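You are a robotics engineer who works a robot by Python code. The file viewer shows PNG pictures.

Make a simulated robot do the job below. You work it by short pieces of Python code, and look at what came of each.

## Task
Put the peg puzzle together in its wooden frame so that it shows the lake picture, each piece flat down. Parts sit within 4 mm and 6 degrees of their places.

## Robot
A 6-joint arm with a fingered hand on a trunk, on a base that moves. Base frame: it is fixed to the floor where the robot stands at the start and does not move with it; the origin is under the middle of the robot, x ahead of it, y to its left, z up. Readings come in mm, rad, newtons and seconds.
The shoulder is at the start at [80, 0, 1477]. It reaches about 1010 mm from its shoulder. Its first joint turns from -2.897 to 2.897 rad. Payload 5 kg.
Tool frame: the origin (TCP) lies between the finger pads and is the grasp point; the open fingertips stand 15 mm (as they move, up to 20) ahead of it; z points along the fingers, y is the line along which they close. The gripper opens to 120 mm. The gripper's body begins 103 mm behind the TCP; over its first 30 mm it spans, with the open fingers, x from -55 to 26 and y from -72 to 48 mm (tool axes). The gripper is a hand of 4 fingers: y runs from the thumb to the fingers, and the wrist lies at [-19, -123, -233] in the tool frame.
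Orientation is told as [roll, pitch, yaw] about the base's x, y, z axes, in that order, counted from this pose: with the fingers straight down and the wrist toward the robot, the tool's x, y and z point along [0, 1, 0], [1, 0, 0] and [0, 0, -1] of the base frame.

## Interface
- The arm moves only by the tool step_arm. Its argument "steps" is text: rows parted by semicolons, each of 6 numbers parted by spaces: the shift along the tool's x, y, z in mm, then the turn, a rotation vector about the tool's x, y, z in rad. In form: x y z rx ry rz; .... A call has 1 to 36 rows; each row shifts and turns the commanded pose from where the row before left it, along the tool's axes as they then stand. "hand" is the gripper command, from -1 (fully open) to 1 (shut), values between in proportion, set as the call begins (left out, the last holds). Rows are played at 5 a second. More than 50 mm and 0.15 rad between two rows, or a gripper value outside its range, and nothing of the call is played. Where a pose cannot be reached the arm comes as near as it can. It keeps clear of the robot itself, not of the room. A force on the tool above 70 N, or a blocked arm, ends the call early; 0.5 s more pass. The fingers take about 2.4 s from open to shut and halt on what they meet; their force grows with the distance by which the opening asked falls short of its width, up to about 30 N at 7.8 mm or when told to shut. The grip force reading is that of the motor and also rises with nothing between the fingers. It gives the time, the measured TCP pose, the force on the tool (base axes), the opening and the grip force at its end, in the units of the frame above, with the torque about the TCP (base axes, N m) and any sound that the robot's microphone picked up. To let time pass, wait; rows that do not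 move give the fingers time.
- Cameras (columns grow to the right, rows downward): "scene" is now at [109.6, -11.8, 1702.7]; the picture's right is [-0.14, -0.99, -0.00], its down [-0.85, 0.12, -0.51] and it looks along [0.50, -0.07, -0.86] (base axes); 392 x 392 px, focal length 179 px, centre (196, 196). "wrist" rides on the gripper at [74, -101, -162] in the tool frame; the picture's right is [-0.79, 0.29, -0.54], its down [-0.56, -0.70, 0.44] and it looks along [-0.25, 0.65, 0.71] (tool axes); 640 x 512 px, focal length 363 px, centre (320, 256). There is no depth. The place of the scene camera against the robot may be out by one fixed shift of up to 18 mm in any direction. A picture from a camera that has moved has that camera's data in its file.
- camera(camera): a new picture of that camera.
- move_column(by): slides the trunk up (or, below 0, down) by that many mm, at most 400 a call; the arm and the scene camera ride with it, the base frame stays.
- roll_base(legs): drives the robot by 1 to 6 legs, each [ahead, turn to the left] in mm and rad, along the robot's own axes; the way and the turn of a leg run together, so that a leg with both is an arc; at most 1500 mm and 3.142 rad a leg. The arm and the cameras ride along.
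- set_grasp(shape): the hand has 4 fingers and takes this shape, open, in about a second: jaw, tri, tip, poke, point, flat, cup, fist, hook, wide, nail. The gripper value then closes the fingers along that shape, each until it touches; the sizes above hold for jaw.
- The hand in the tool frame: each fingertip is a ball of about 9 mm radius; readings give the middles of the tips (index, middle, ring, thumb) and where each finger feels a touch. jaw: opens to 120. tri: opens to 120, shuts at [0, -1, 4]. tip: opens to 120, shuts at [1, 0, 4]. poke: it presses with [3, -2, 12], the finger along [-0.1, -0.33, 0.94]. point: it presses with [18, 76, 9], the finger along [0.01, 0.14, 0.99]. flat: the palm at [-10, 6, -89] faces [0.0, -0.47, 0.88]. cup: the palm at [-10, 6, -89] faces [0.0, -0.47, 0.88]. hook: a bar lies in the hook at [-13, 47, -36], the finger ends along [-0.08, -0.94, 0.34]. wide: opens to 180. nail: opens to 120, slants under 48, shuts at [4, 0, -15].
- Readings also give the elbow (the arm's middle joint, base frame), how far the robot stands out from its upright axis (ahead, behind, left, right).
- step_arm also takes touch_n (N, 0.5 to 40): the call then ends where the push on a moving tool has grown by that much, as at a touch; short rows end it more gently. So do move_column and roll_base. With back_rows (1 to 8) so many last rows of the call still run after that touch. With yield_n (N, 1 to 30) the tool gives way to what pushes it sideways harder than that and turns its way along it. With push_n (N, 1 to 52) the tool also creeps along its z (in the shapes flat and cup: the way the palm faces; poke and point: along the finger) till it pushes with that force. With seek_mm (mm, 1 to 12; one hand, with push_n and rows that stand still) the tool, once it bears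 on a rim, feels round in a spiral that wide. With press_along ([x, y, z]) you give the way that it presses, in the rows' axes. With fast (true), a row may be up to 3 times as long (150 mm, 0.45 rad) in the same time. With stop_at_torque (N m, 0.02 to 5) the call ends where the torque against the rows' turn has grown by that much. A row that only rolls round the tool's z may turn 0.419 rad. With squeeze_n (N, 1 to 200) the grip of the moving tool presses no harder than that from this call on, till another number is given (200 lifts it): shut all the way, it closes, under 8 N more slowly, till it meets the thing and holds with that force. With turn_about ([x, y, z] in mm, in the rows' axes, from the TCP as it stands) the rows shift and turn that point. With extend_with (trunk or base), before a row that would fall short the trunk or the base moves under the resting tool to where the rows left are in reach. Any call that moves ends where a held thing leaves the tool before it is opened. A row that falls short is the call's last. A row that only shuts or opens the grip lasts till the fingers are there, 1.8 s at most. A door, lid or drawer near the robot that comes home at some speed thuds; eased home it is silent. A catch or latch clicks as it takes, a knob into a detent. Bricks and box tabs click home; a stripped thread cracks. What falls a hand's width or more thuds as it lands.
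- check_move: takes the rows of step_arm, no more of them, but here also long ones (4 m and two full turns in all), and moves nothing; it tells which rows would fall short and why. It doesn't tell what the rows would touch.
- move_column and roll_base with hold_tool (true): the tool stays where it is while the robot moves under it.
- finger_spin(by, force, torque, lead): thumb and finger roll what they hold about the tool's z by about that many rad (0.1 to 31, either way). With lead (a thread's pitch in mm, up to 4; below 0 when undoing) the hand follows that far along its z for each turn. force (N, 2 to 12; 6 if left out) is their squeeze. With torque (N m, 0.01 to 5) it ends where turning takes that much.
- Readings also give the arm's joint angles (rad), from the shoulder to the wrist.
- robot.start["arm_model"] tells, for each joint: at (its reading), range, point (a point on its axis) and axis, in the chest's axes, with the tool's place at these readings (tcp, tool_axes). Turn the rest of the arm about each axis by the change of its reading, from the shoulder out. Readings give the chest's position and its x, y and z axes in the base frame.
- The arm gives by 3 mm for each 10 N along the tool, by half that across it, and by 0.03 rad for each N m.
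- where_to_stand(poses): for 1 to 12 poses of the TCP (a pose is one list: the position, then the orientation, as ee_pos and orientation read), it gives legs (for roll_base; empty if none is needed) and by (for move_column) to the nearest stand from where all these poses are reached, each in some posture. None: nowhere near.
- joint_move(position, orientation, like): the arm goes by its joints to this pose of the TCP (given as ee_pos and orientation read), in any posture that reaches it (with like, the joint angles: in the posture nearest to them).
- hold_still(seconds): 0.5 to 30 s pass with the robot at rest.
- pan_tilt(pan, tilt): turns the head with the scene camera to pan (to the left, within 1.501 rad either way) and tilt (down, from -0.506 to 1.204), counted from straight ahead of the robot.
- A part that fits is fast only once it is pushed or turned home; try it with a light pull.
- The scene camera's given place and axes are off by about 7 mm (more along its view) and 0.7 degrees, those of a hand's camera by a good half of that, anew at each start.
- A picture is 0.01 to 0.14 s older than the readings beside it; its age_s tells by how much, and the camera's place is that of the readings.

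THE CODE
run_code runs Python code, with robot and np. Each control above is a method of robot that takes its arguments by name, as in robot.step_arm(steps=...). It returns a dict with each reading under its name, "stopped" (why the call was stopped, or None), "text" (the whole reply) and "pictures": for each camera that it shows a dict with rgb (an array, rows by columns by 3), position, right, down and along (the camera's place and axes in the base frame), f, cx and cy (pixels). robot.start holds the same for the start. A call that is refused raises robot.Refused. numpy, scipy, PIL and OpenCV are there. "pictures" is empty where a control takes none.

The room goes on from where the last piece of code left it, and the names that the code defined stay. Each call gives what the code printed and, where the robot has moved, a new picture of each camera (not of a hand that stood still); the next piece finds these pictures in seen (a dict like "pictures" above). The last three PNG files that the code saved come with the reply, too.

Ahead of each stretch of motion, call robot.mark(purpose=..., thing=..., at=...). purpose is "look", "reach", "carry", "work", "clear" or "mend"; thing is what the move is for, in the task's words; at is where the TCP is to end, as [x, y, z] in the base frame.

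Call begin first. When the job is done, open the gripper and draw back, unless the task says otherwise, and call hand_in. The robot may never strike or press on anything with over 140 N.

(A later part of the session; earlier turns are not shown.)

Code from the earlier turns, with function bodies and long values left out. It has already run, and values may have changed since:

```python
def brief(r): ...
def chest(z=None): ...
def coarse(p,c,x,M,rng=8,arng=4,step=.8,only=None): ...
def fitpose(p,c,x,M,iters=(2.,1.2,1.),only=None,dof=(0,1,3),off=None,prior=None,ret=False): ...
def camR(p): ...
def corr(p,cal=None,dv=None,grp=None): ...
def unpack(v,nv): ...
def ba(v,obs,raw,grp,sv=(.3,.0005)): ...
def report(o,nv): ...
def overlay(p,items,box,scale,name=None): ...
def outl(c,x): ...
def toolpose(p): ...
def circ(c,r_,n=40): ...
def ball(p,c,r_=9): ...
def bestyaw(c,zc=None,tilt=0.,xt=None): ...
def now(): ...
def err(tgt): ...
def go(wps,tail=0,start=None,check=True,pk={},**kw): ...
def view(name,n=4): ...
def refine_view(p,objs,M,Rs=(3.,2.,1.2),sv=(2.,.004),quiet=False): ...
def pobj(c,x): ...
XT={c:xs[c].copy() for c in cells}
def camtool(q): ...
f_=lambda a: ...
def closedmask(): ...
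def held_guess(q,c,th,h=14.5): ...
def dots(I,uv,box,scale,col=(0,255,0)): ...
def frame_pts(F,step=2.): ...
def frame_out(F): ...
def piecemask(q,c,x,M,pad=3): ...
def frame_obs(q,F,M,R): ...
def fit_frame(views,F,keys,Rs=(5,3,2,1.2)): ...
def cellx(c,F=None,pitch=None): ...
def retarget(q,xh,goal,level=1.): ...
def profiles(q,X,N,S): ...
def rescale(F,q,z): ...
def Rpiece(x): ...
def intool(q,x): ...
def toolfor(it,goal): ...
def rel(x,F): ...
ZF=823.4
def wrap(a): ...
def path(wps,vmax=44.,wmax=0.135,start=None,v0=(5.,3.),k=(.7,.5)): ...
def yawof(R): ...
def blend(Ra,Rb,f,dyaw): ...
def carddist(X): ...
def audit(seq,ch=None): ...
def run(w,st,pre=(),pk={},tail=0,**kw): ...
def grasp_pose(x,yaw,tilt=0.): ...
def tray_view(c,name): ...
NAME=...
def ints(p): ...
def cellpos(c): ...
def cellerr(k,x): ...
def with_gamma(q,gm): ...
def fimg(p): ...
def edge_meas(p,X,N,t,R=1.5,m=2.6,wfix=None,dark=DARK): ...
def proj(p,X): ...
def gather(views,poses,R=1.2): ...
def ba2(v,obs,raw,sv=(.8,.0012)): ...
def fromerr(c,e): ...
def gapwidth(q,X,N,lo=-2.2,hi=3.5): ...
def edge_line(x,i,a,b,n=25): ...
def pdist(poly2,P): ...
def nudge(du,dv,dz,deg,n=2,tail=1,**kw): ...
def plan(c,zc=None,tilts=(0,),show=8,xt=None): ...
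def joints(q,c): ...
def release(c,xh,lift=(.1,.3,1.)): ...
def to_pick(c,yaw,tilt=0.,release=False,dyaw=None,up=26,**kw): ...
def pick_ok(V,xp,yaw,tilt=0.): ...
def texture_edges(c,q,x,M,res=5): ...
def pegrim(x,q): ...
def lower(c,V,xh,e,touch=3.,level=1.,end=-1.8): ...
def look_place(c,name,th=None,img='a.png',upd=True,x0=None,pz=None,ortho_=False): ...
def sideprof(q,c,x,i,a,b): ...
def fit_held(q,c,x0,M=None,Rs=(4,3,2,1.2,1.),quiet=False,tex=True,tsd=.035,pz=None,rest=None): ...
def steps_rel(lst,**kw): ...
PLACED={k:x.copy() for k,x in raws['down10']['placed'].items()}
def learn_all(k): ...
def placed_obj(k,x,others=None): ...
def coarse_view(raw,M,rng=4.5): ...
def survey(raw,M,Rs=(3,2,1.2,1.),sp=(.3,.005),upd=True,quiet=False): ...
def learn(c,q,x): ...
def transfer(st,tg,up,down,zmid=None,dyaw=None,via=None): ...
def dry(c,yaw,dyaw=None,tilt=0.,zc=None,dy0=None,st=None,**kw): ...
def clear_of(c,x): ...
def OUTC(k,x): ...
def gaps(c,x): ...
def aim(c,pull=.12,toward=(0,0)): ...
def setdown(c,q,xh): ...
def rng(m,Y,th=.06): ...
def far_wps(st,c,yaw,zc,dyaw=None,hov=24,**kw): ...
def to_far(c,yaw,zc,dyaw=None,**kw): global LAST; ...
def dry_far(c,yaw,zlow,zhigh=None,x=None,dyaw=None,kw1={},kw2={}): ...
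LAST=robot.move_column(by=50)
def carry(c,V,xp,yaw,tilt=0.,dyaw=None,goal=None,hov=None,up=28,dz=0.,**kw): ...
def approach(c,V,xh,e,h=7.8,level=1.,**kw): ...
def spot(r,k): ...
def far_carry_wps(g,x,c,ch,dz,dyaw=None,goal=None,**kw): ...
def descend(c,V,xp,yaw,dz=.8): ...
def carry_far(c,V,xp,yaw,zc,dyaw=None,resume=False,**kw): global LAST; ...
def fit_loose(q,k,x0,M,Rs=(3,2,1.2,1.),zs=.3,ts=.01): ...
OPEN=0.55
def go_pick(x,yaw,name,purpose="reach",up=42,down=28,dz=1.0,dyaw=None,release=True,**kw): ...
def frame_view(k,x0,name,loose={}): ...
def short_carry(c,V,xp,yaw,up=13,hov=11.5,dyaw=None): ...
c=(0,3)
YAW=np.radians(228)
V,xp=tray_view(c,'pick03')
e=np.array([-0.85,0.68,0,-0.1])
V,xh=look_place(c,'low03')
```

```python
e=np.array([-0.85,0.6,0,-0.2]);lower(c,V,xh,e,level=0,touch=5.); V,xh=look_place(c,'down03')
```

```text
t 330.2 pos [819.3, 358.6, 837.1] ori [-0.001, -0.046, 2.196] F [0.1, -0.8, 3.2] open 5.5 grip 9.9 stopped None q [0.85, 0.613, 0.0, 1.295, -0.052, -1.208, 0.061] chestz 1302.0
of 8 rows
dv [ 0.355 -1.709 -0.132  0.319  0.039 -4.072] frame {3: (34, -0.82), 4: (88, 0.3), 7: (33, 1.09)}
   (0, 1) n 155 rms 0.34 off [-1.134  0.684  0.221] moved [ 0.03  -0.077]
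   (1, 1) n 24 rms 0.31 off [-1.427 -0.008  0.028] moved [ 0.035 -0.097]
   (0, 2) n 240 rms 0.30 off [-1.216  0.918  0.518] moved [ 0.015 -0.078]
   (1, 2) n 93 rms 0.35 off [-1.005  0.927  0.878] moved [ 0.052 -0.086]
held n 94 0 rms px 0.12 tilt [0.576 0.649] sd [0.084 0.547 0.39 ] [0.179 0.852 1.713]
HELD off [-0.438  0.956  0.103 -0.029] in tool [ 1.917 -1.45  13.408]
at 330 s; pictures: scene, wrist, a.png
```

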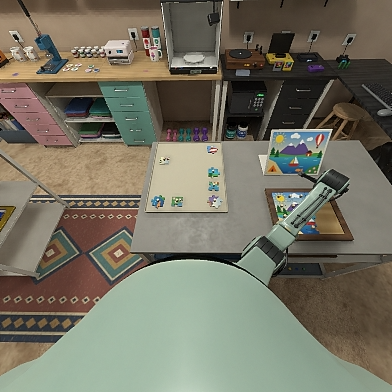

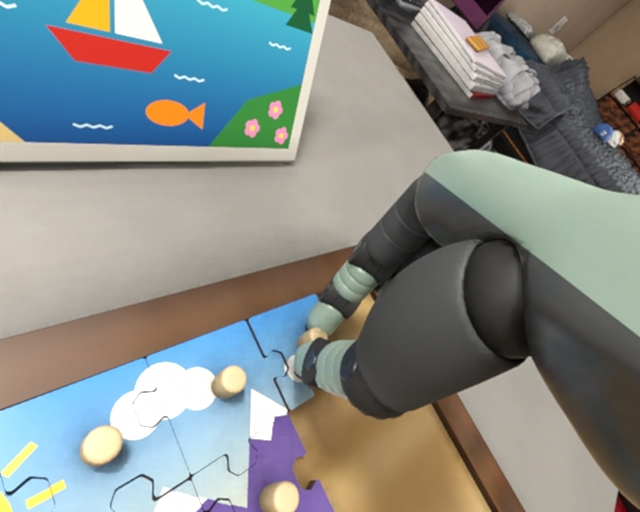

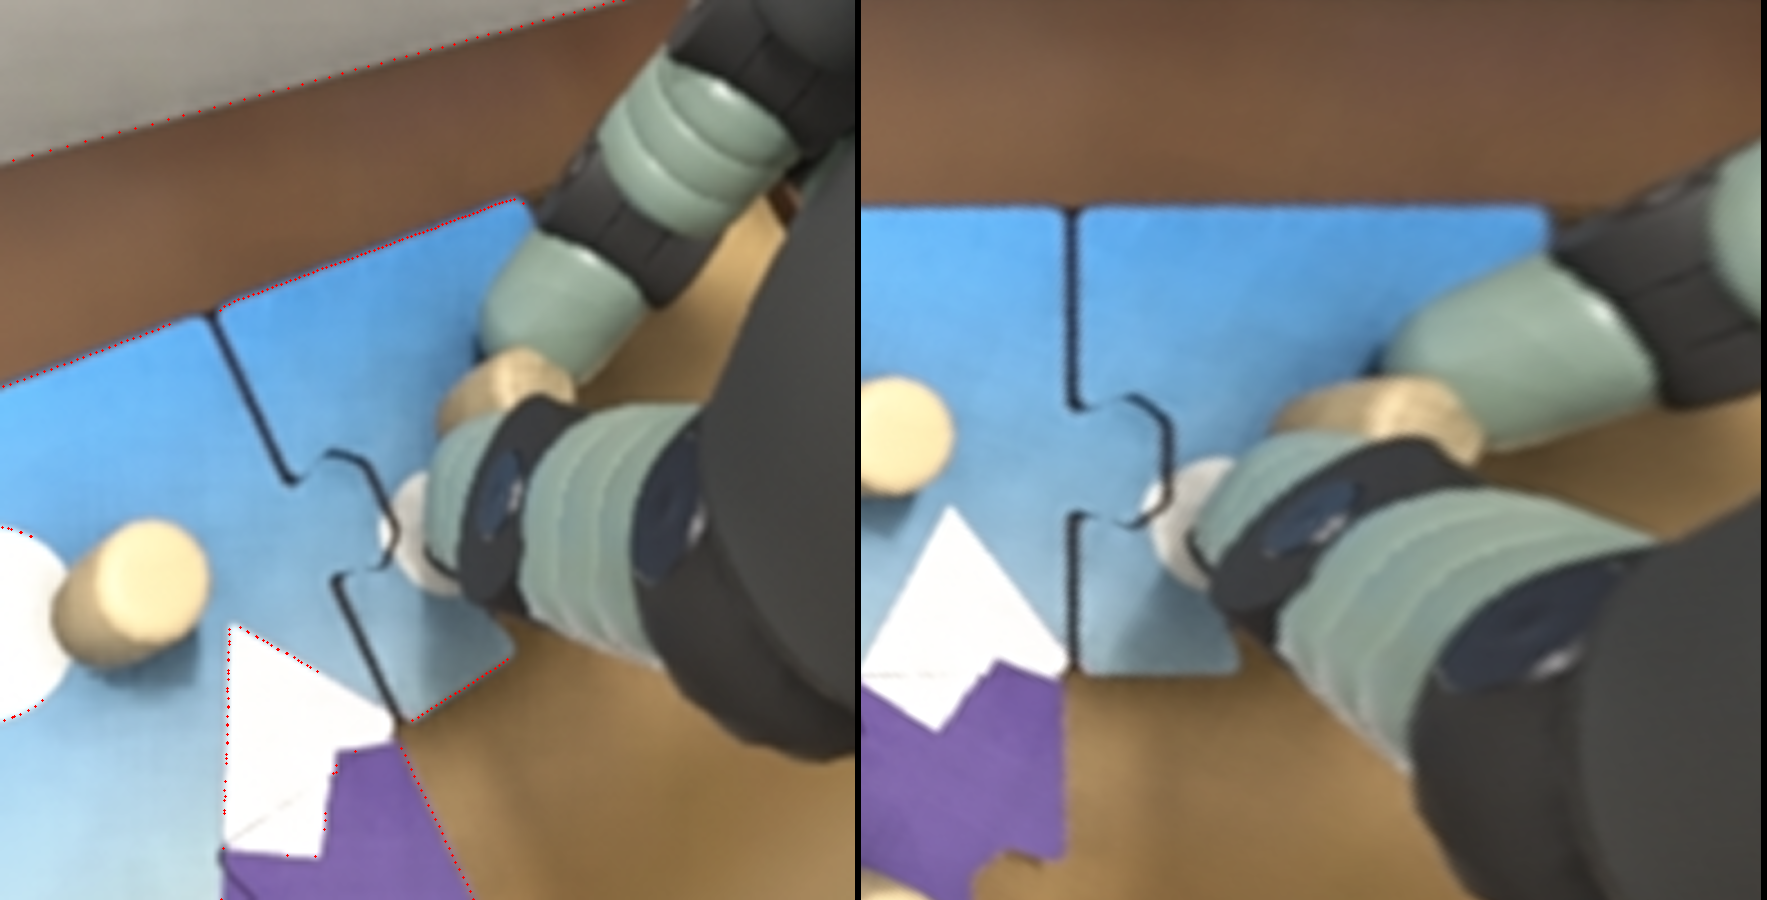

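```python
PLACED[c]=fromerr(c,[-0.2,0.95,0,0.]);PLACED[c][2]=ZF
def far_wps(st,c,yaw,zc,dyaw=None,hov=24,**kw):
    ch=chest();dz=zc-ch[0][2];tg=grasp_pose(XT[c],yaw);hv=(tg[0]+[0,0,hov]-ch[1][:,2]*dz,tg[1])
    kw.setdefault('zmid',st[0][2]+38+16)
    return transfer(st,hv,38,0,dyaw=dyaw,**kw),dz,tg
def to_far(c,yaw,zc,dyaw=None,**kw):
    global LAST
    st=now();w,dz,tg=far_wps(st,c,yaw,zc,dyaw,**kw);robot.mark(purpose="reach",thing=NAME[c],at=ints(tg[0]))
    pre=[(st[0]+[0,0,h],st[1]) for h in(.05,.1,.3,.8)]
    run(w,st,pre=pre,pk=dict(v0=(4.,3.),k=(.55,.5)),hand=OPEN)
    LAST=robot.move_column(by=float(dz));brief(LAST);print('lean',LAST['chest axes'][2][:2])
    return tray_view(c,'far%d%d'%c)
c=(0,4)
for y,zl in ((176,1170),(180,1160),(184,1150)): dry_far(c,np.radians(y),zl,1325,kw1=dict(via=(730,30)),kw2=dict(via=(730,30)))
for zc in (1304,1325,1340): plan((1,3),zc)
```

```text
rows 22 margin 0.09 q5 1.57 D 729 elbow z 937 card 83 max dq 0.18
at pick rows 2 margin 0.07 q5 1.19 D 732 elbow z 1028 card 179 max dq 0.05
rows 23 margin 0.10 q5 1.59 D 725 elbow z 961 card 87 max dq 0.21
place yaw 78.26083408176815
rows 22 margin 0.08 q5 1.57 D 730 elbow z 937 card 83 max dq 0.19
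at pick rows 2 margin 0.07 q5 1.21 D 733 elbow z 1025 card 174 max dq 0.05
rows 23 margin 0.10 q5 1.57 D 726 elbow z 960 card 86 max dq 0.21
place yaw 82.26083408176815
rows 22 margin 0.07 q5 1.57 D 732 elbow z 938 card 83 max dq 0.19
at pick rows 2 margin 0.06 q5 1.22 D 735 elbow z 1025 card 166 max dq 0.05
rows 23 margin 0.09 q5 1.56 D 728 elbow z 959 card 85 max dq 0.22
place yaw 86.26083408176817
(1, 3) rot 85 best [(0.09, 112, 197, 0), (0.08, 108, 193, 0), (0.07, 116, 201, 0)] pick range (112, 112)
(1, 3) rot 85 best [(0.12, 108, 193, 0), (0.09, 104, 189, 0), (0.08, 112, 197, 0)] pick range (104, 108)
(1, 3) rot 85 best [(0.12, 104, 189, 0), (0.1, 108, 193, 0), (0.09, 100, 185, 0)] pick range (100, 108)
at 330 s; pictures: none, as the robot has not moved
```

```python
YAW=np.radians(180)
V,xp=to_far(c,YAW,1160,via=(730,30))
print(camtool(V)[0]-grasp_pose(xp,YAW)[0])
assert np.abs(camtool(V)[0]-grasp_pose(xp,YAW)[0]-[0,0,24]).max()<7
V,xp=descend(c,V,xp,YAW);print(pick_ok(V,xp,YAW))
```

```text
rows 27 margin 0.08 q5 1.57 D 730 elbow z 937 card 83 max dq 0.19
t 337.5 pos [460.8, -88.4, 996.0] ori [-0.001, -0.005, -3.141] F [0.5, 0.0, -0.1] open 27.7 grip 0.0 stopped None q [0.152, 1.14, 0.0, 0.724, 0.108, -1.222, -0.194] chestz 1301.9
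err [ 2.625 -2.051  0.034  0.286  4.784  1.664] lean [0.0004, 0.0117]
t 339.9 pos [460.7, -87.3, 855.5] ori [-0.002, -0.005, -3.141] F [-1.1, 0.6, -0.5] open 27.7 grip 0.1 stopped None q [0.155, 1.14, 0.0, 0.723, 0.11, -1.222, -0.195] chestz 1161.8
lean [0.0007, 0.0117]
view fit n 96 rms px 0.12 dv [-0.73  -0.509  0.252  0.51  -0.824 -0.526]
piece vs map [0.006 0.006] peg in tool [ 0.601  1.222 39.978]
[ 2.561 -0.286 25.67 ]
rows 4 margin 0.07 q5 1.20 D 733 elbow z 1027 card 174 max dq 0.02
t 341.0 pos [458.2, -86.8, 828.0] ori [-0.001, 0.004, -3.137] F [0.5, 0.6, 1.4] open 27.7 grip 0.1 stopped None q [0.154, 1.145, 0.0, 0.641, 0.113, -1.154, -0.204] chestz 1161.8
err [-0.19   0.276 -0.641 -0.263 -3.336  2.062] lean [0.0004, 0.0117]
view fit n 75 rms px 0.12 dv [-0.733  0.082 -0.195  0.18  -0.992 -1.577]
piece vs map [0.02  0.006] peg in tool [ 0.48  -0.839 14.112]
grasp correction [-0.201  0.423  0.192]
True
at 341 s; pictures: scene, wrist
```

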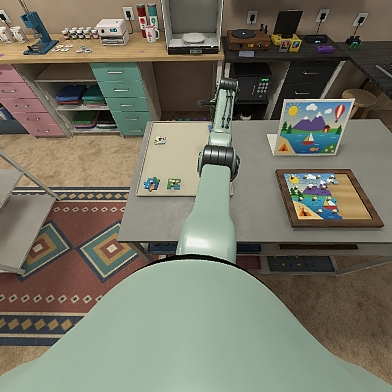

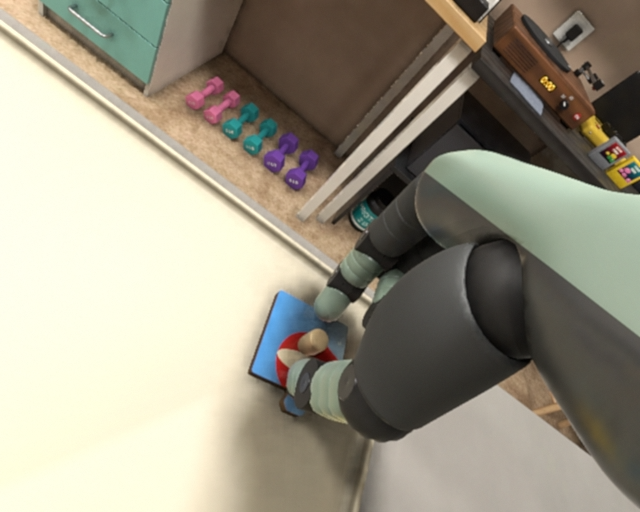

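```python
carry_far(c,V,xp,YAW,1325,via=(730,30))
V,xh=look_place(c,'hov04');e=aim(c)
```

```text
texture points 62 129
t 342.7 pos [458.1, -87.3, 834.7] ori [-0.001, 0.004, -3.137] F [0.8, -0.2, 0.6] open 10.0 grip 10.1 stopped None q [0.154, 1.147, 0.0, 0.653, 0.113, -1.168, -0.202] chestz 1161.8
t 345.6 pos [459.0, -86.6, 996.2] ori [-0.001, 0.0, -3.142] F [0.1, 0.2, -0.4] open 8.6 grip 9.7 stopped None q [0.152, 1.143, 0.0, 0.663, 0.112, -1.169, -0.199] chestz 1323.4
rows 23 margin 0.10 q5 1.58 D 726 elbow z 959 card 86 max dq 0.21
t 351.1 pos [823.4, 408.2, 852.4] ori [0.005, 0.001, 1.429] F [0.4, 0.4, 0.0] open 7.0 grip 10.4 stopped None q [0.773, 0.85, 0.0, 0.852, -0.52, -1.293, 0.949] chestz 1323.3
err [ 3.094 -1.803  1.3    1.852  6.088 -8.698] lean [0.0004, 0.012]
dv [-0.047 -1.381  0.147  1.643 -2.105 -1.951] frame {0: (24, -0.37), 2: (31, 0.11), 3: (16, -0.45), 4: (28, -0.18), 6: (34, -0.11), 7: (32, 0.53)}
   (0, 2) n 32 rms 0.14 off [-1.35   0.841  0.471] moved [ 0.072 -0.137]
   (0, 3) n 193 rms 0.25 off [-0.683  0.54  -0.166] moved [ 0.391 -0.498]
held n 193 87 rms px 0.18 tilt [-2.539  1.254] sd [0.089 0.106 0.217] [0.084 0.15  0.229]
HELD off [-0.728 -1.846 13.753  0.89 ] in tool [ 1.008 -1.527 14.056]
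aim [-0.564  0.039  0.    -0.808] {'wall': 0.35, (0, 3): 0.33}
at 351 s; pictures: scene, wrist, a.png
```

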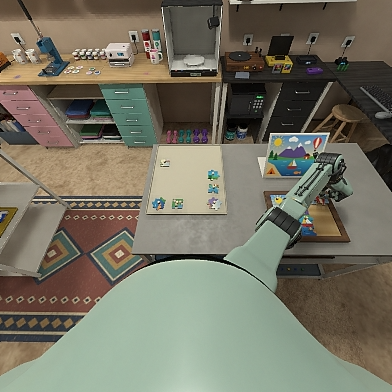

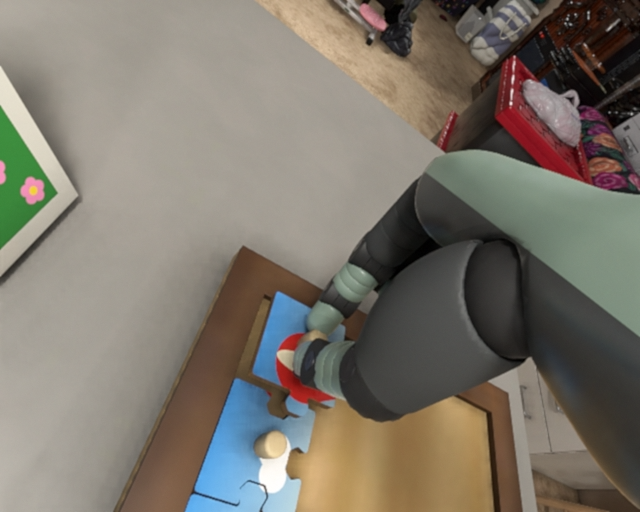

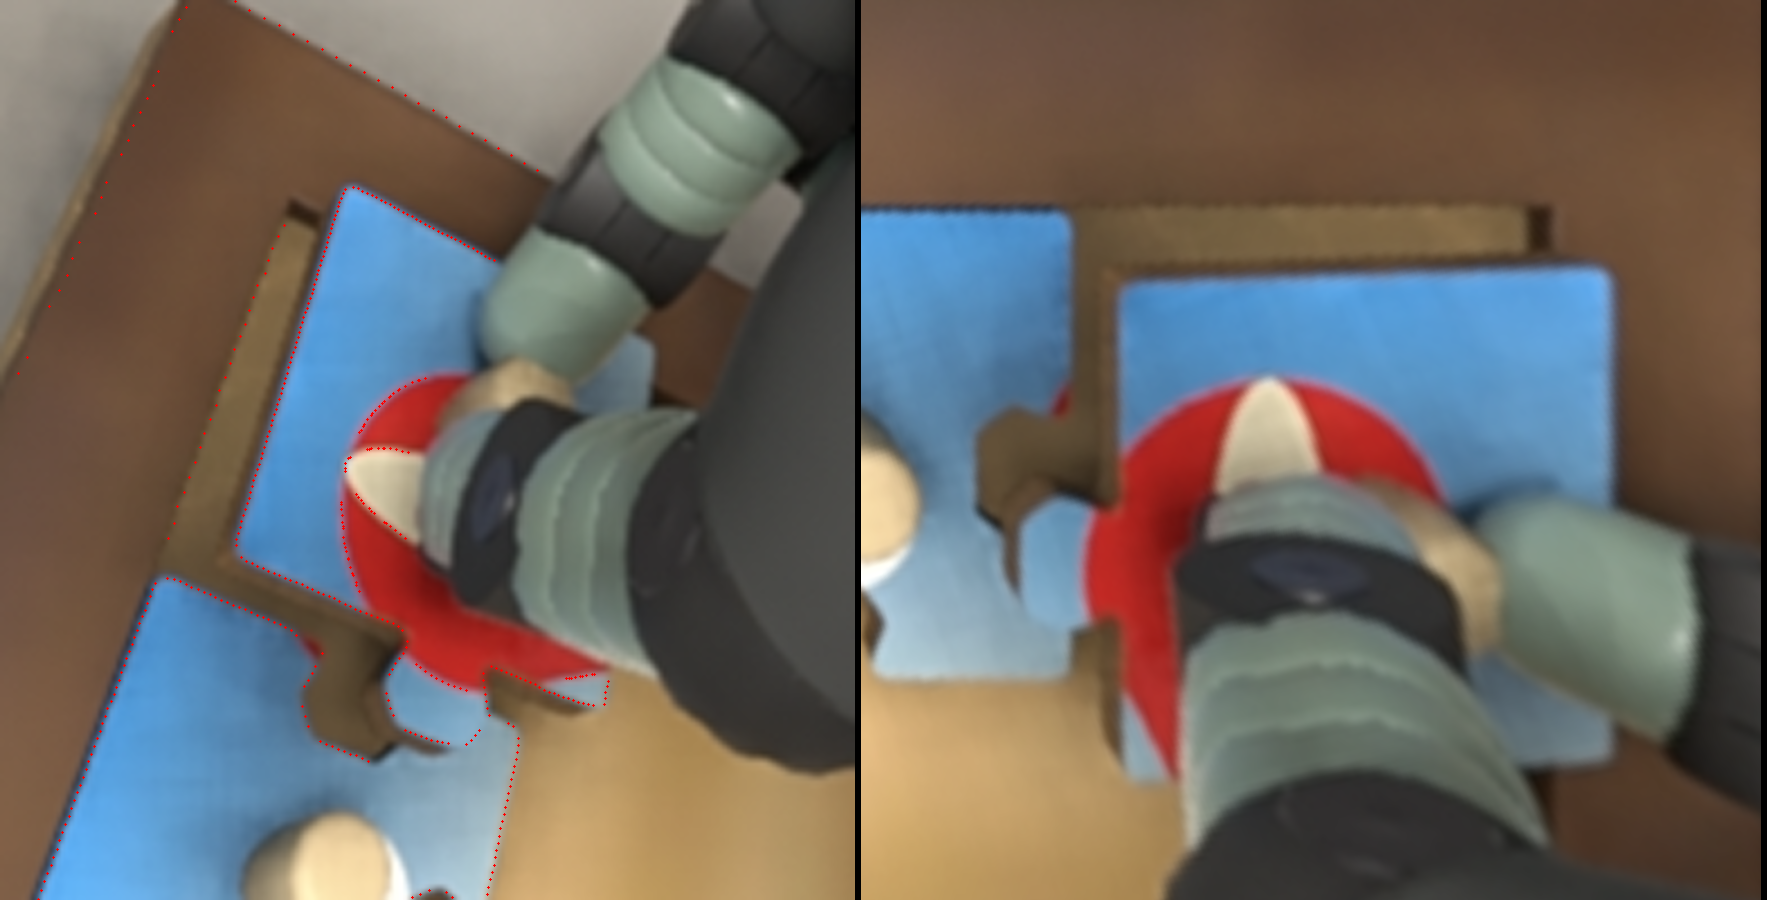

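```python
e=np.array([-0.5,0.35,0,-0.3]);print(gaps(c,fromerr(c,e)));approach(c,V,xh,e); V,xh=look_place(c,'low04'); aim(c)
```

```text
{'wall': np.float64(0.26563200478108706), (0, 3): np.float64(0.29776065629022774)}
t 352.2 pos [821.4, 408.8, 845.2] ori [-0.015, -0.045, 1.413] F [-0.4, 0.8, 0.4] open 8.0 grip 10.3 stopped None q [0.75, 0.852, 0.0, 0.813, -0.59, -1.271, 1.007] chestz 1323.3
dv [-0.084  0.444  0.131  0.1   -1.595 -0.962] frame {2: (32, 0.02), 3: (16, -0.16), 4: (8, 0.07), 6: (35, 0.09), 7: (29, 0.25)}
   (0, 2) n 22 rms 0.24 off [-1.44   0.825  0.387] moved [ 0.012 -0.09 ]
   (0, 3) n 146 rms 0.21 off [-0.767  0.533 -0.193] moved [ 0.004 -0.084]
held n 194 84 rms px 0.17 tilt [-1.317 -0.082] sd [0.1   0.113 0.206] [0.09  0.144 0.213]
HELD off [-1.305  0.316  7.742  1.093] in tool [ 0.723 -1.847 13.997]
aim [-0.656  0.048  0.    -0.762] {'wall': 0.36, (0, 3): 0.34}
at 352 s; pictures: scene, wrist, a.png
```

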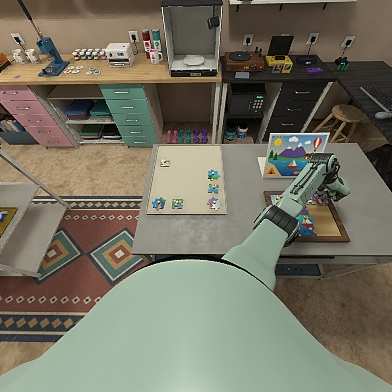

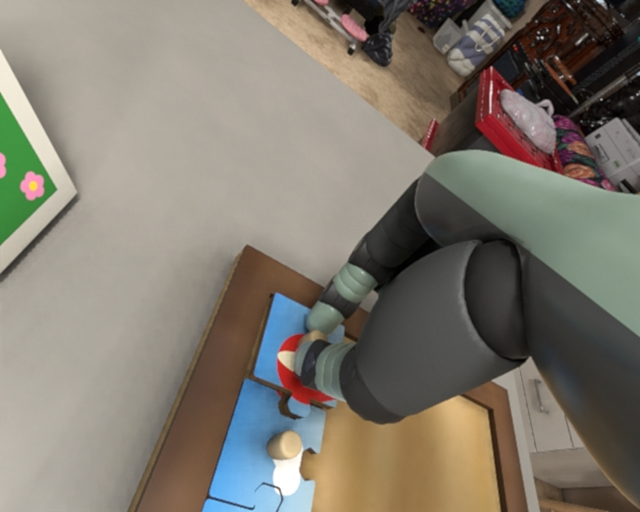

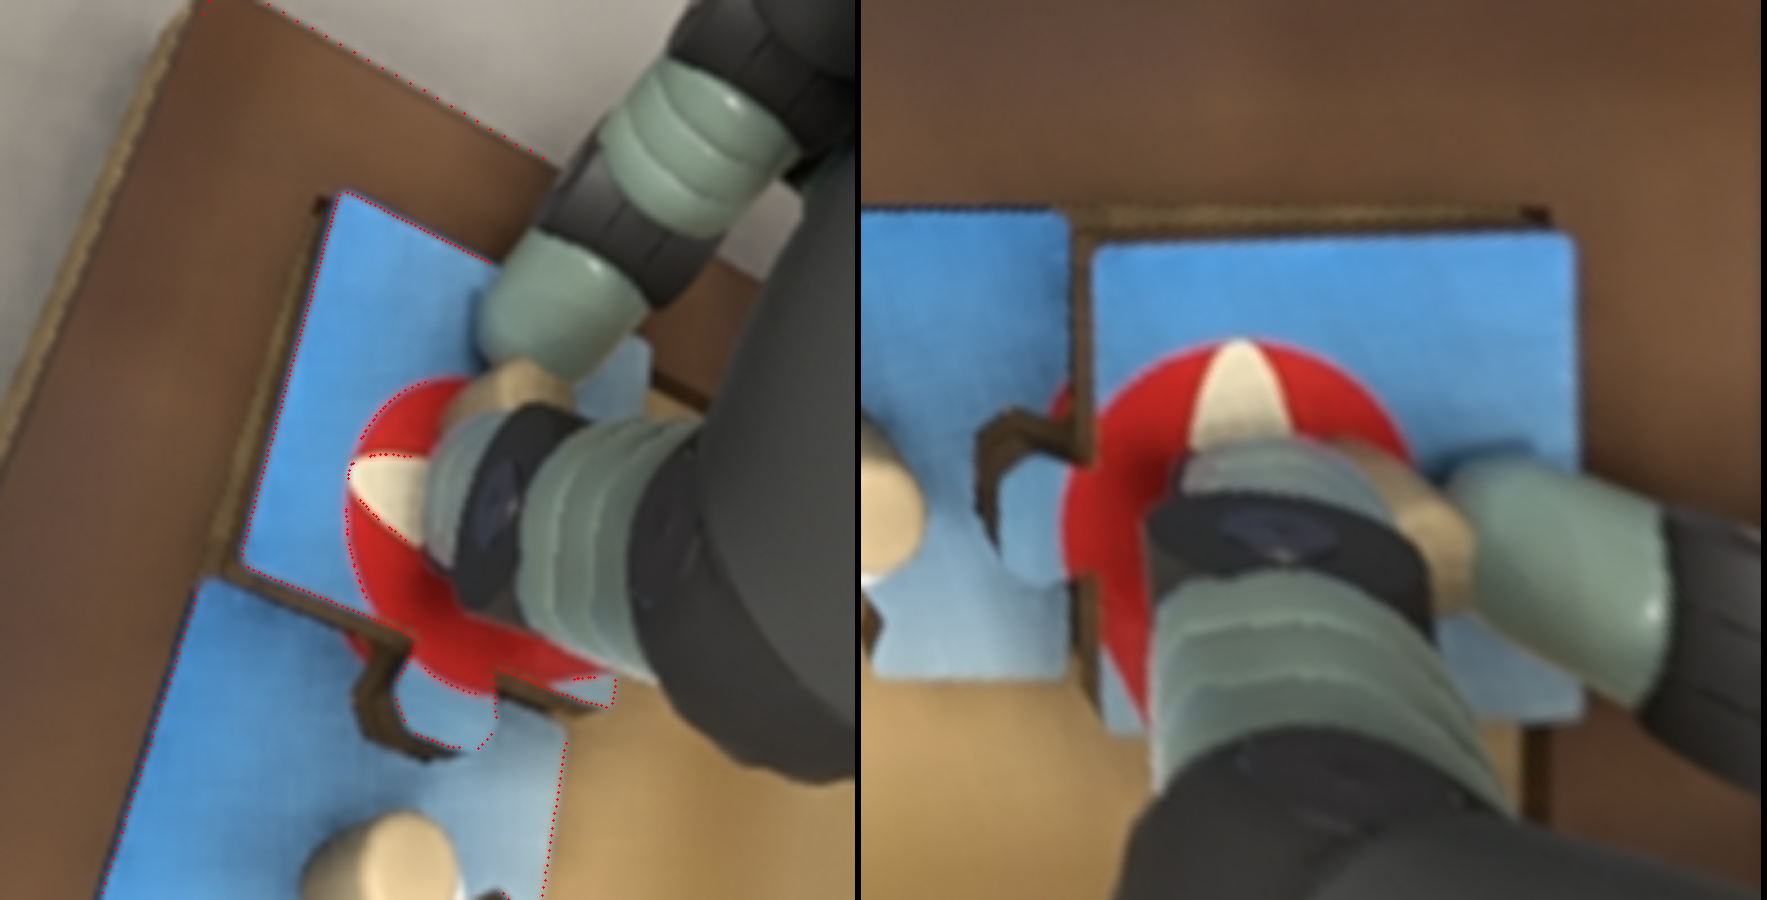

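```python
e=np.array([-0.6,0.3,0,-0.3]);lower(c,V,xh,e,level=.5,touch=5.); V,xh=look_place(c,'down04')
```

```text
t 354.0 pos [822.8, 408.4, 838.9] ori [-0.01, -0.059, 1.392] F [0.4, 0.4, 3.0] open 8.3 grip 10.0 stopped None q [0.745, 0.853, 0.0, 0.78, -0.614, -1.25, 1.054] chestz 1323.4
of 8 rows
dv [-0.499 -0.567  1.111 -0.228 -0.166  0.297] frame {2: (34, 0.09), 3: (13, -0.06), 6: (37, 0.03), 7: (26, 0.11)}
   (0, 2) n 15 rms 0.12 off [-1.444  0.882  0.402] moved [-0.057 -0.002]
   (0, 3) n 138 rms 0.19 off [-0.916  0.374 -0.868] moved [ 0.153 -0.155]
held n 112 84 rms px 0.15 tilt [0.192 0.358] sd [0.14  0.157 0.263] [0.128 0.236 0.286]
HELD off [-0.791  0.015  0.348  0.061] in tool [ 0.615 -1.837 13.689]
at 354 s; pictures: scene, wrist, a.png
```

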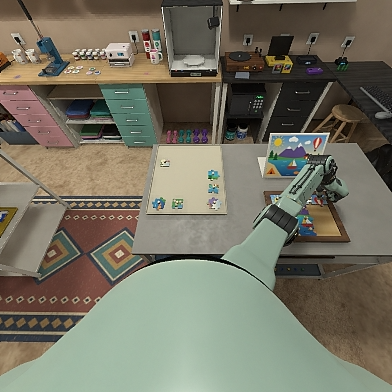

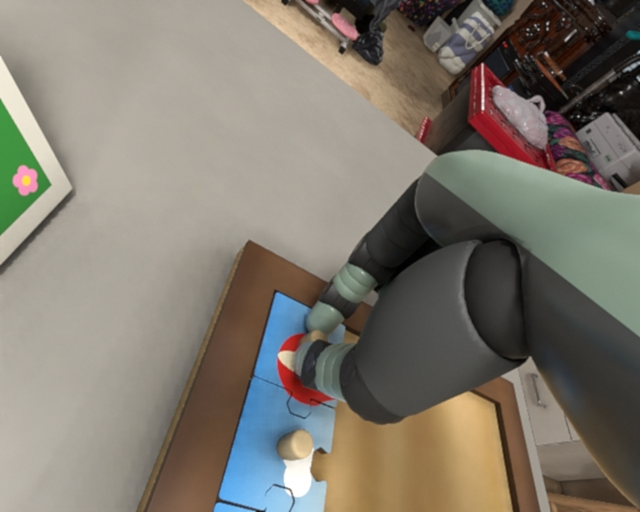

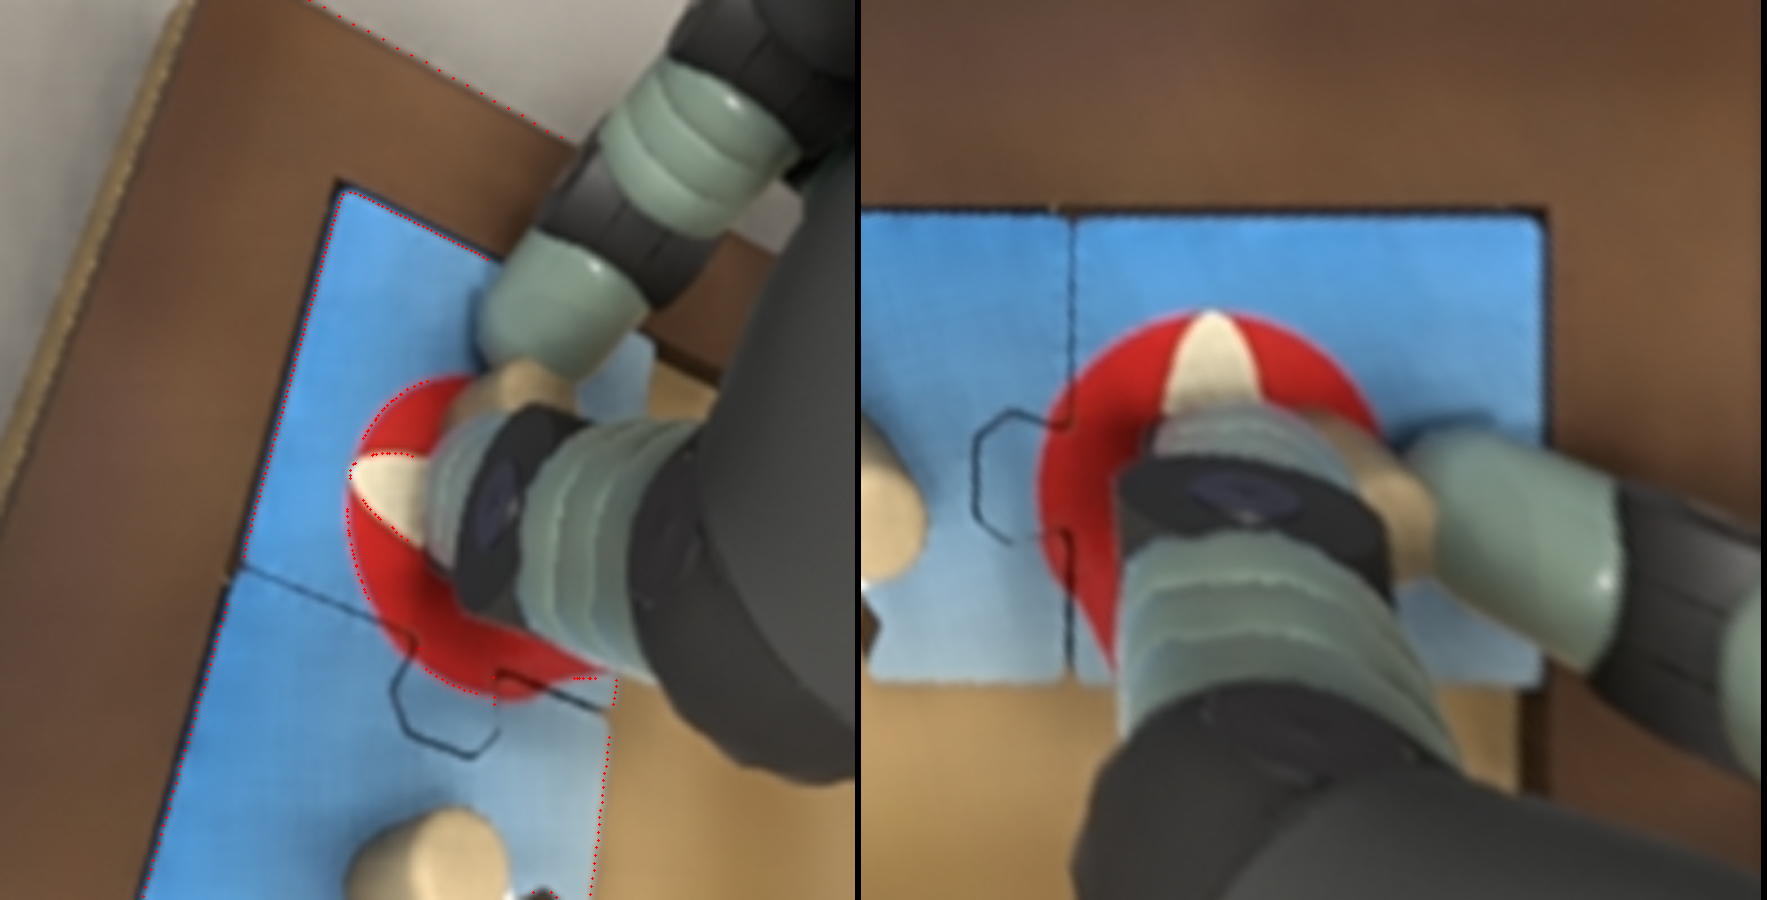

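```python
setdown(c,V,xh)
c=(1,3)
for y in (104,108):
    YAW=np.radians(y);dry(c,YAW)
    st=now();tg=grasp_pose(XT[c],YAW);audit(path(transfer(st,tg,38,28,zmid=max(st[0][2]+38,tg[0][2]+28)+5),start=st))
```

```text
set (0, 4) [-0.791  0.015  0.348  0.061]
rows 19 margin 0.08 q5 1.92 D 718 elbow z 930 card 108 max dq 0.19
rows 19 margin 0.11 q5 1.89 D 710 elbow z 927 card 151 max dq 0.23
place yaw -171.09940655948128
rows 19 margin 0.07 q5 1.93 D 718 elbow z 930 card 108 max dq 0.21
rows 19 margin 0.11 q5 1.89 D 718 elbow z 928 card 108 max dq 0.20
rows 19 margin 0.14 q5 1.86 D 718 elbow z 926 card 149 max dq 0.24
place yaw -167.09940655948128
rows 19 margin 0.10 q5 1.90 D 718 elbow z 928 card 108 max dq 0.21
at 354 s; pictures: none, as the robot has not moved
```

```python
YAW=np.radians(106)
go_pick(XT[c],YAW,NAME[c],up=38,dz=1.5)
V,xp=tray_view(c,'pick13');print(pick_ok(V,xp,YAW))
```

```text
rows 24 margin 0.09 q5 1.91 D 721 elbow z 929 card 105 max dq 0.19
t 361.0 pos [819.5, -99.9, 828.2] ori [0.002, -0.002, 1.845] F [0.0, 0.6, 0.0] open 27.0 grip 0.1 stopped None q [-0.059, 0.171, 0.0, 1.908, -0.661, -1.829, 1.066] chestz 1323.3
err [-0.938  0.099 -2.41   3.662  3.665 -6.009] lean [0.0006, 0.0115]
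view fit n 402 rms px 0.27 dv [ 0.819  0.024  0.265 -0.065 -0.094 -0.883]
piece vs map [ 0.012 -0.236] peg in tool [ 0.792 -2.128 13.635]
grasp correction [ 0.333 -0.91   0.658]
True
at 361 s; pictures: scene, wrist
```

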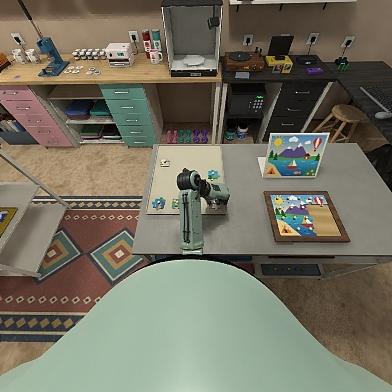

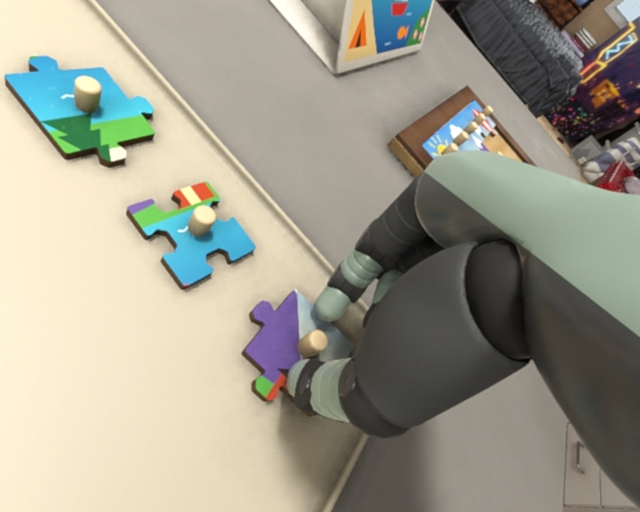

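```python
carry(c,V,xp,YAW)
V,xh=look_place(c,'hov13');e=aim(c)
```

```text
texture points 62 0
rows 23 margin 0.12 q5 1.88 D 715 elbow z 927 card 150 max dq 0.23
t 366.2 pos [867.1, 356.1, 847.3] ori [0.01, 0.003, -2.945] F [0.4, 0.3, -0.4] open 5.7 grip 10.2 stopped None q [1.063, 0.869, 0.0, 0.808, 0.614, -1.491, -1.285] chestz 1323.3
err [ -1.495  -0.191  -1.801 -10.566  -5.414   2.011] lean [0.0005, 0.012]
dv [ 0.384  0.553  0.451  0.886 -1.921 -2.132] frame {3: (27, -0.61), 4: (82, 0.24), 5: (46, -0.11), 7: (27, 0.68)}
   (0, 0) n 341 rms 0.24 off [-0.828  0.288  0.224] moved [-0.288  0.203]
   (0, 1) n 177 rms 0.35 off [-1.077  0.592 -0.043] moved [0.094 0.053]
   (1, 0) n 304 rms 0.26 off [-0.752 -0.009  0.128] moved [-0.182  0.139]
   (2, 0) n 186 rms 0.30 off [-0.425 -0.541  0.289] moved [-0.238  0.182]
   (1, 1) n 141 rms 0.31 off [-1.045  0.255  0.044] moved [-0.249  0.391]
   (2, 1) n 67 rms 0.20 off [-0.832  0.123  0.663] moved [-0.042 -0.205]
   (3, 1) n 53 rms 0.28 off [-0.927 -0.628  0.507] moved [-0.161 -0.683]
   (0, 2) n 205 rms 0.31 off [-1.56   0.634  0.393] moved [ 0.243 -0.125]
   (1, 2) n 106 rms 0.35 off [-1.202  0.693  0.684] moved [ 0.226 -0.205]
   (2, 2) n 329 rms 0.26 off [-0.671  0.378 -0.474] moved [ 0.437 -0.401]
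   (3, 2) n 135 rms 0.40 off [-1.002 -0.614  0.312] moved [ 0.199 -0.41 ]
   (0, 3) n 21 rms 0.11 off [-0.91   0.121 -0.806] moved [ 0.253 -0.003]
held n 196 62 rms px 0.17 tilt [-0.448 -2.574] sd [0.165 0.065 0.256] [0.096 0.246 0.18 ]
HELD off [-1.186  1.634  9.572  5.383] in tool [ 2.024 -0.754 14.287]
aim [-1.137  0.405  0.    -0.5  ] {(0, 2): 1.2, (1, 2): 0.08, (2, 2): 0.96, (0, 3): 0.08, (0, 4): 0.73}
at 366 s; pictures: scene, wrist, a.png
```

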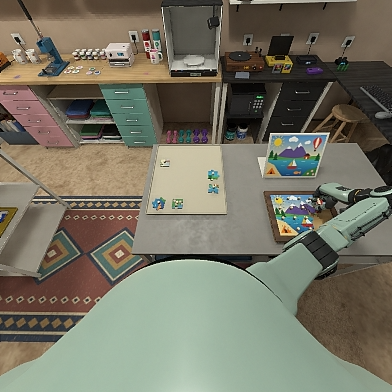

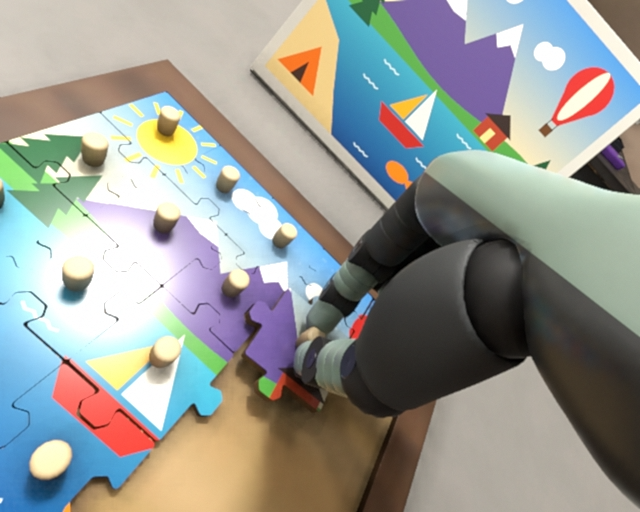

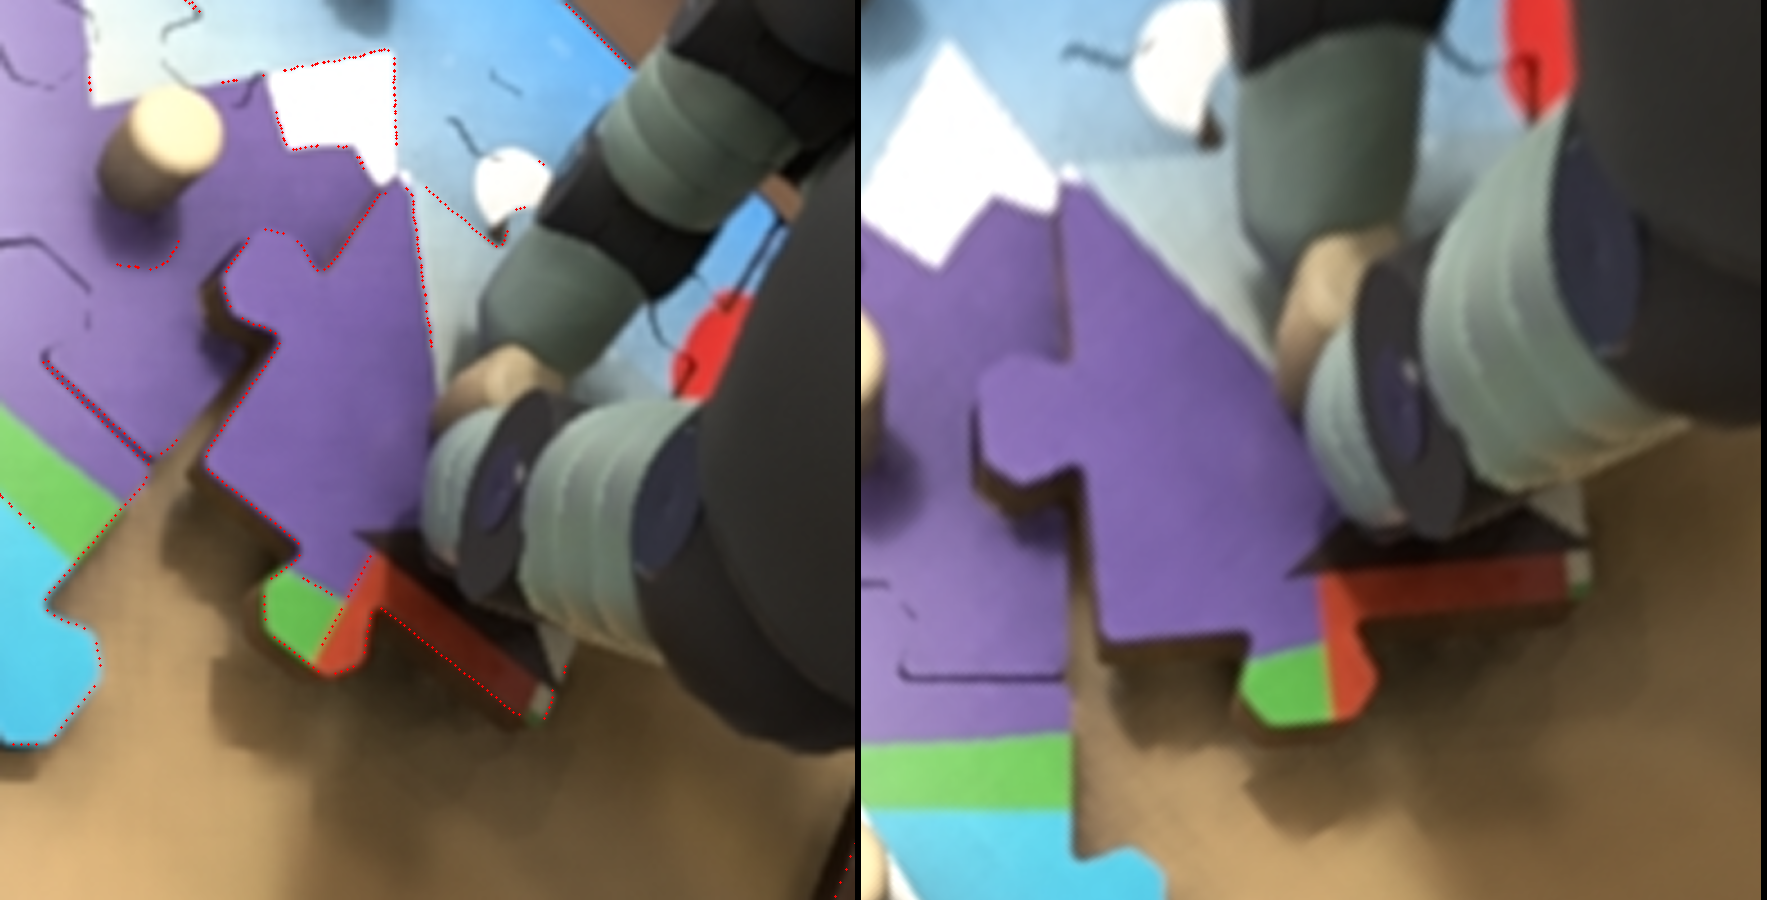

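```python
e=np.array([-1.1,0.35,0,-0.4]);approach(c,V,xh,e); V,xh=look_place(c,'low13'); e=aim(c)
```

```text
t 368.1 pos [869.3, 355.6, 846.7] ori [-0.009, -0.037, -3.048] F [0.1, 0.1, -1.1] open 8.5 grip 4.4 stopped None q [1.073, 0.785, 0.0, 0.949, 0.627, -1.457, -1.189] chestz 1323.3
dv [ 0.941 -0.719 -0.084 -0.575 -2.167 -2.387] frame {3: (25, -0.68), 4: (88, 0.29), 5: (37, -0.06), 7: (25, 0.84)}
   (0, 0) n 338 rms 0.25 off [-0.83   0.273  0.066] moved [ 0.014 -0.003]
   (0, 1) n 170 rms 0.30 off [-1.01   0.64  -0.047] moved [-0.045  0.069]
   (1, 0) n 245 rms 0.18 off [-0.784 -0.053  0.253] moved [ 0.043 -0.033]
   (2, 0) n 108 rms 0.26 off [-0.612 -0.474 -0.006] moved [-0.074 -0.184]
   (1, 1) n 185 rms 0.21 off [-1.156  0.292  0.062] moved [-0.04  -0.109]
   (2, 1) n 116 rms 0.19 off [-1.008  0.039  0.503] moved [ 0.077 -0.179]
   (3, 1) n 53 rms 0.20 off [-1.077 -0.636  0.243] moved [ 0.003 -0.15 ]
   (0, 2) n 199 rms 0.24 off [-1.496  0.596  0.308] moved [0.041 0.062]
   (1, 2) n 151 rms 0.31 off [-1.156  0.697  0.681] moved [-0.003  0.046]
   (2, 2) n 393 rms 0.22 off [-0.691  0.287 -0.526] moved [ 0.09  -0.024]
   (3, 2) n 123 rms 0.41 off [-1.038 -0.697  0.348] moved [ 0.082 -0.039]
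   (0, 3) n 35 rms 0.20 off [-0.78   0.172 -0.553] moved [-0.046  0.132]
held n 198 60 rms px 0.24 tilt [-0.457  1.316] sd [0.162 0.071 0.227] [0.103 0.263 0.186]
HELD off [ -1.801   0.711   8.105 -12.335] in tool [ 3.007 -0.45  14.138]
aim [-1.038  0.489  0.    -0.49 ] {(0, 2): 1.18, (1, 2): 0.13, (2, 2): 1.16, (0, 3): 0.15, (0, 4): 0.6}
at 368 s; pictures: scene, wrist, a.png
```

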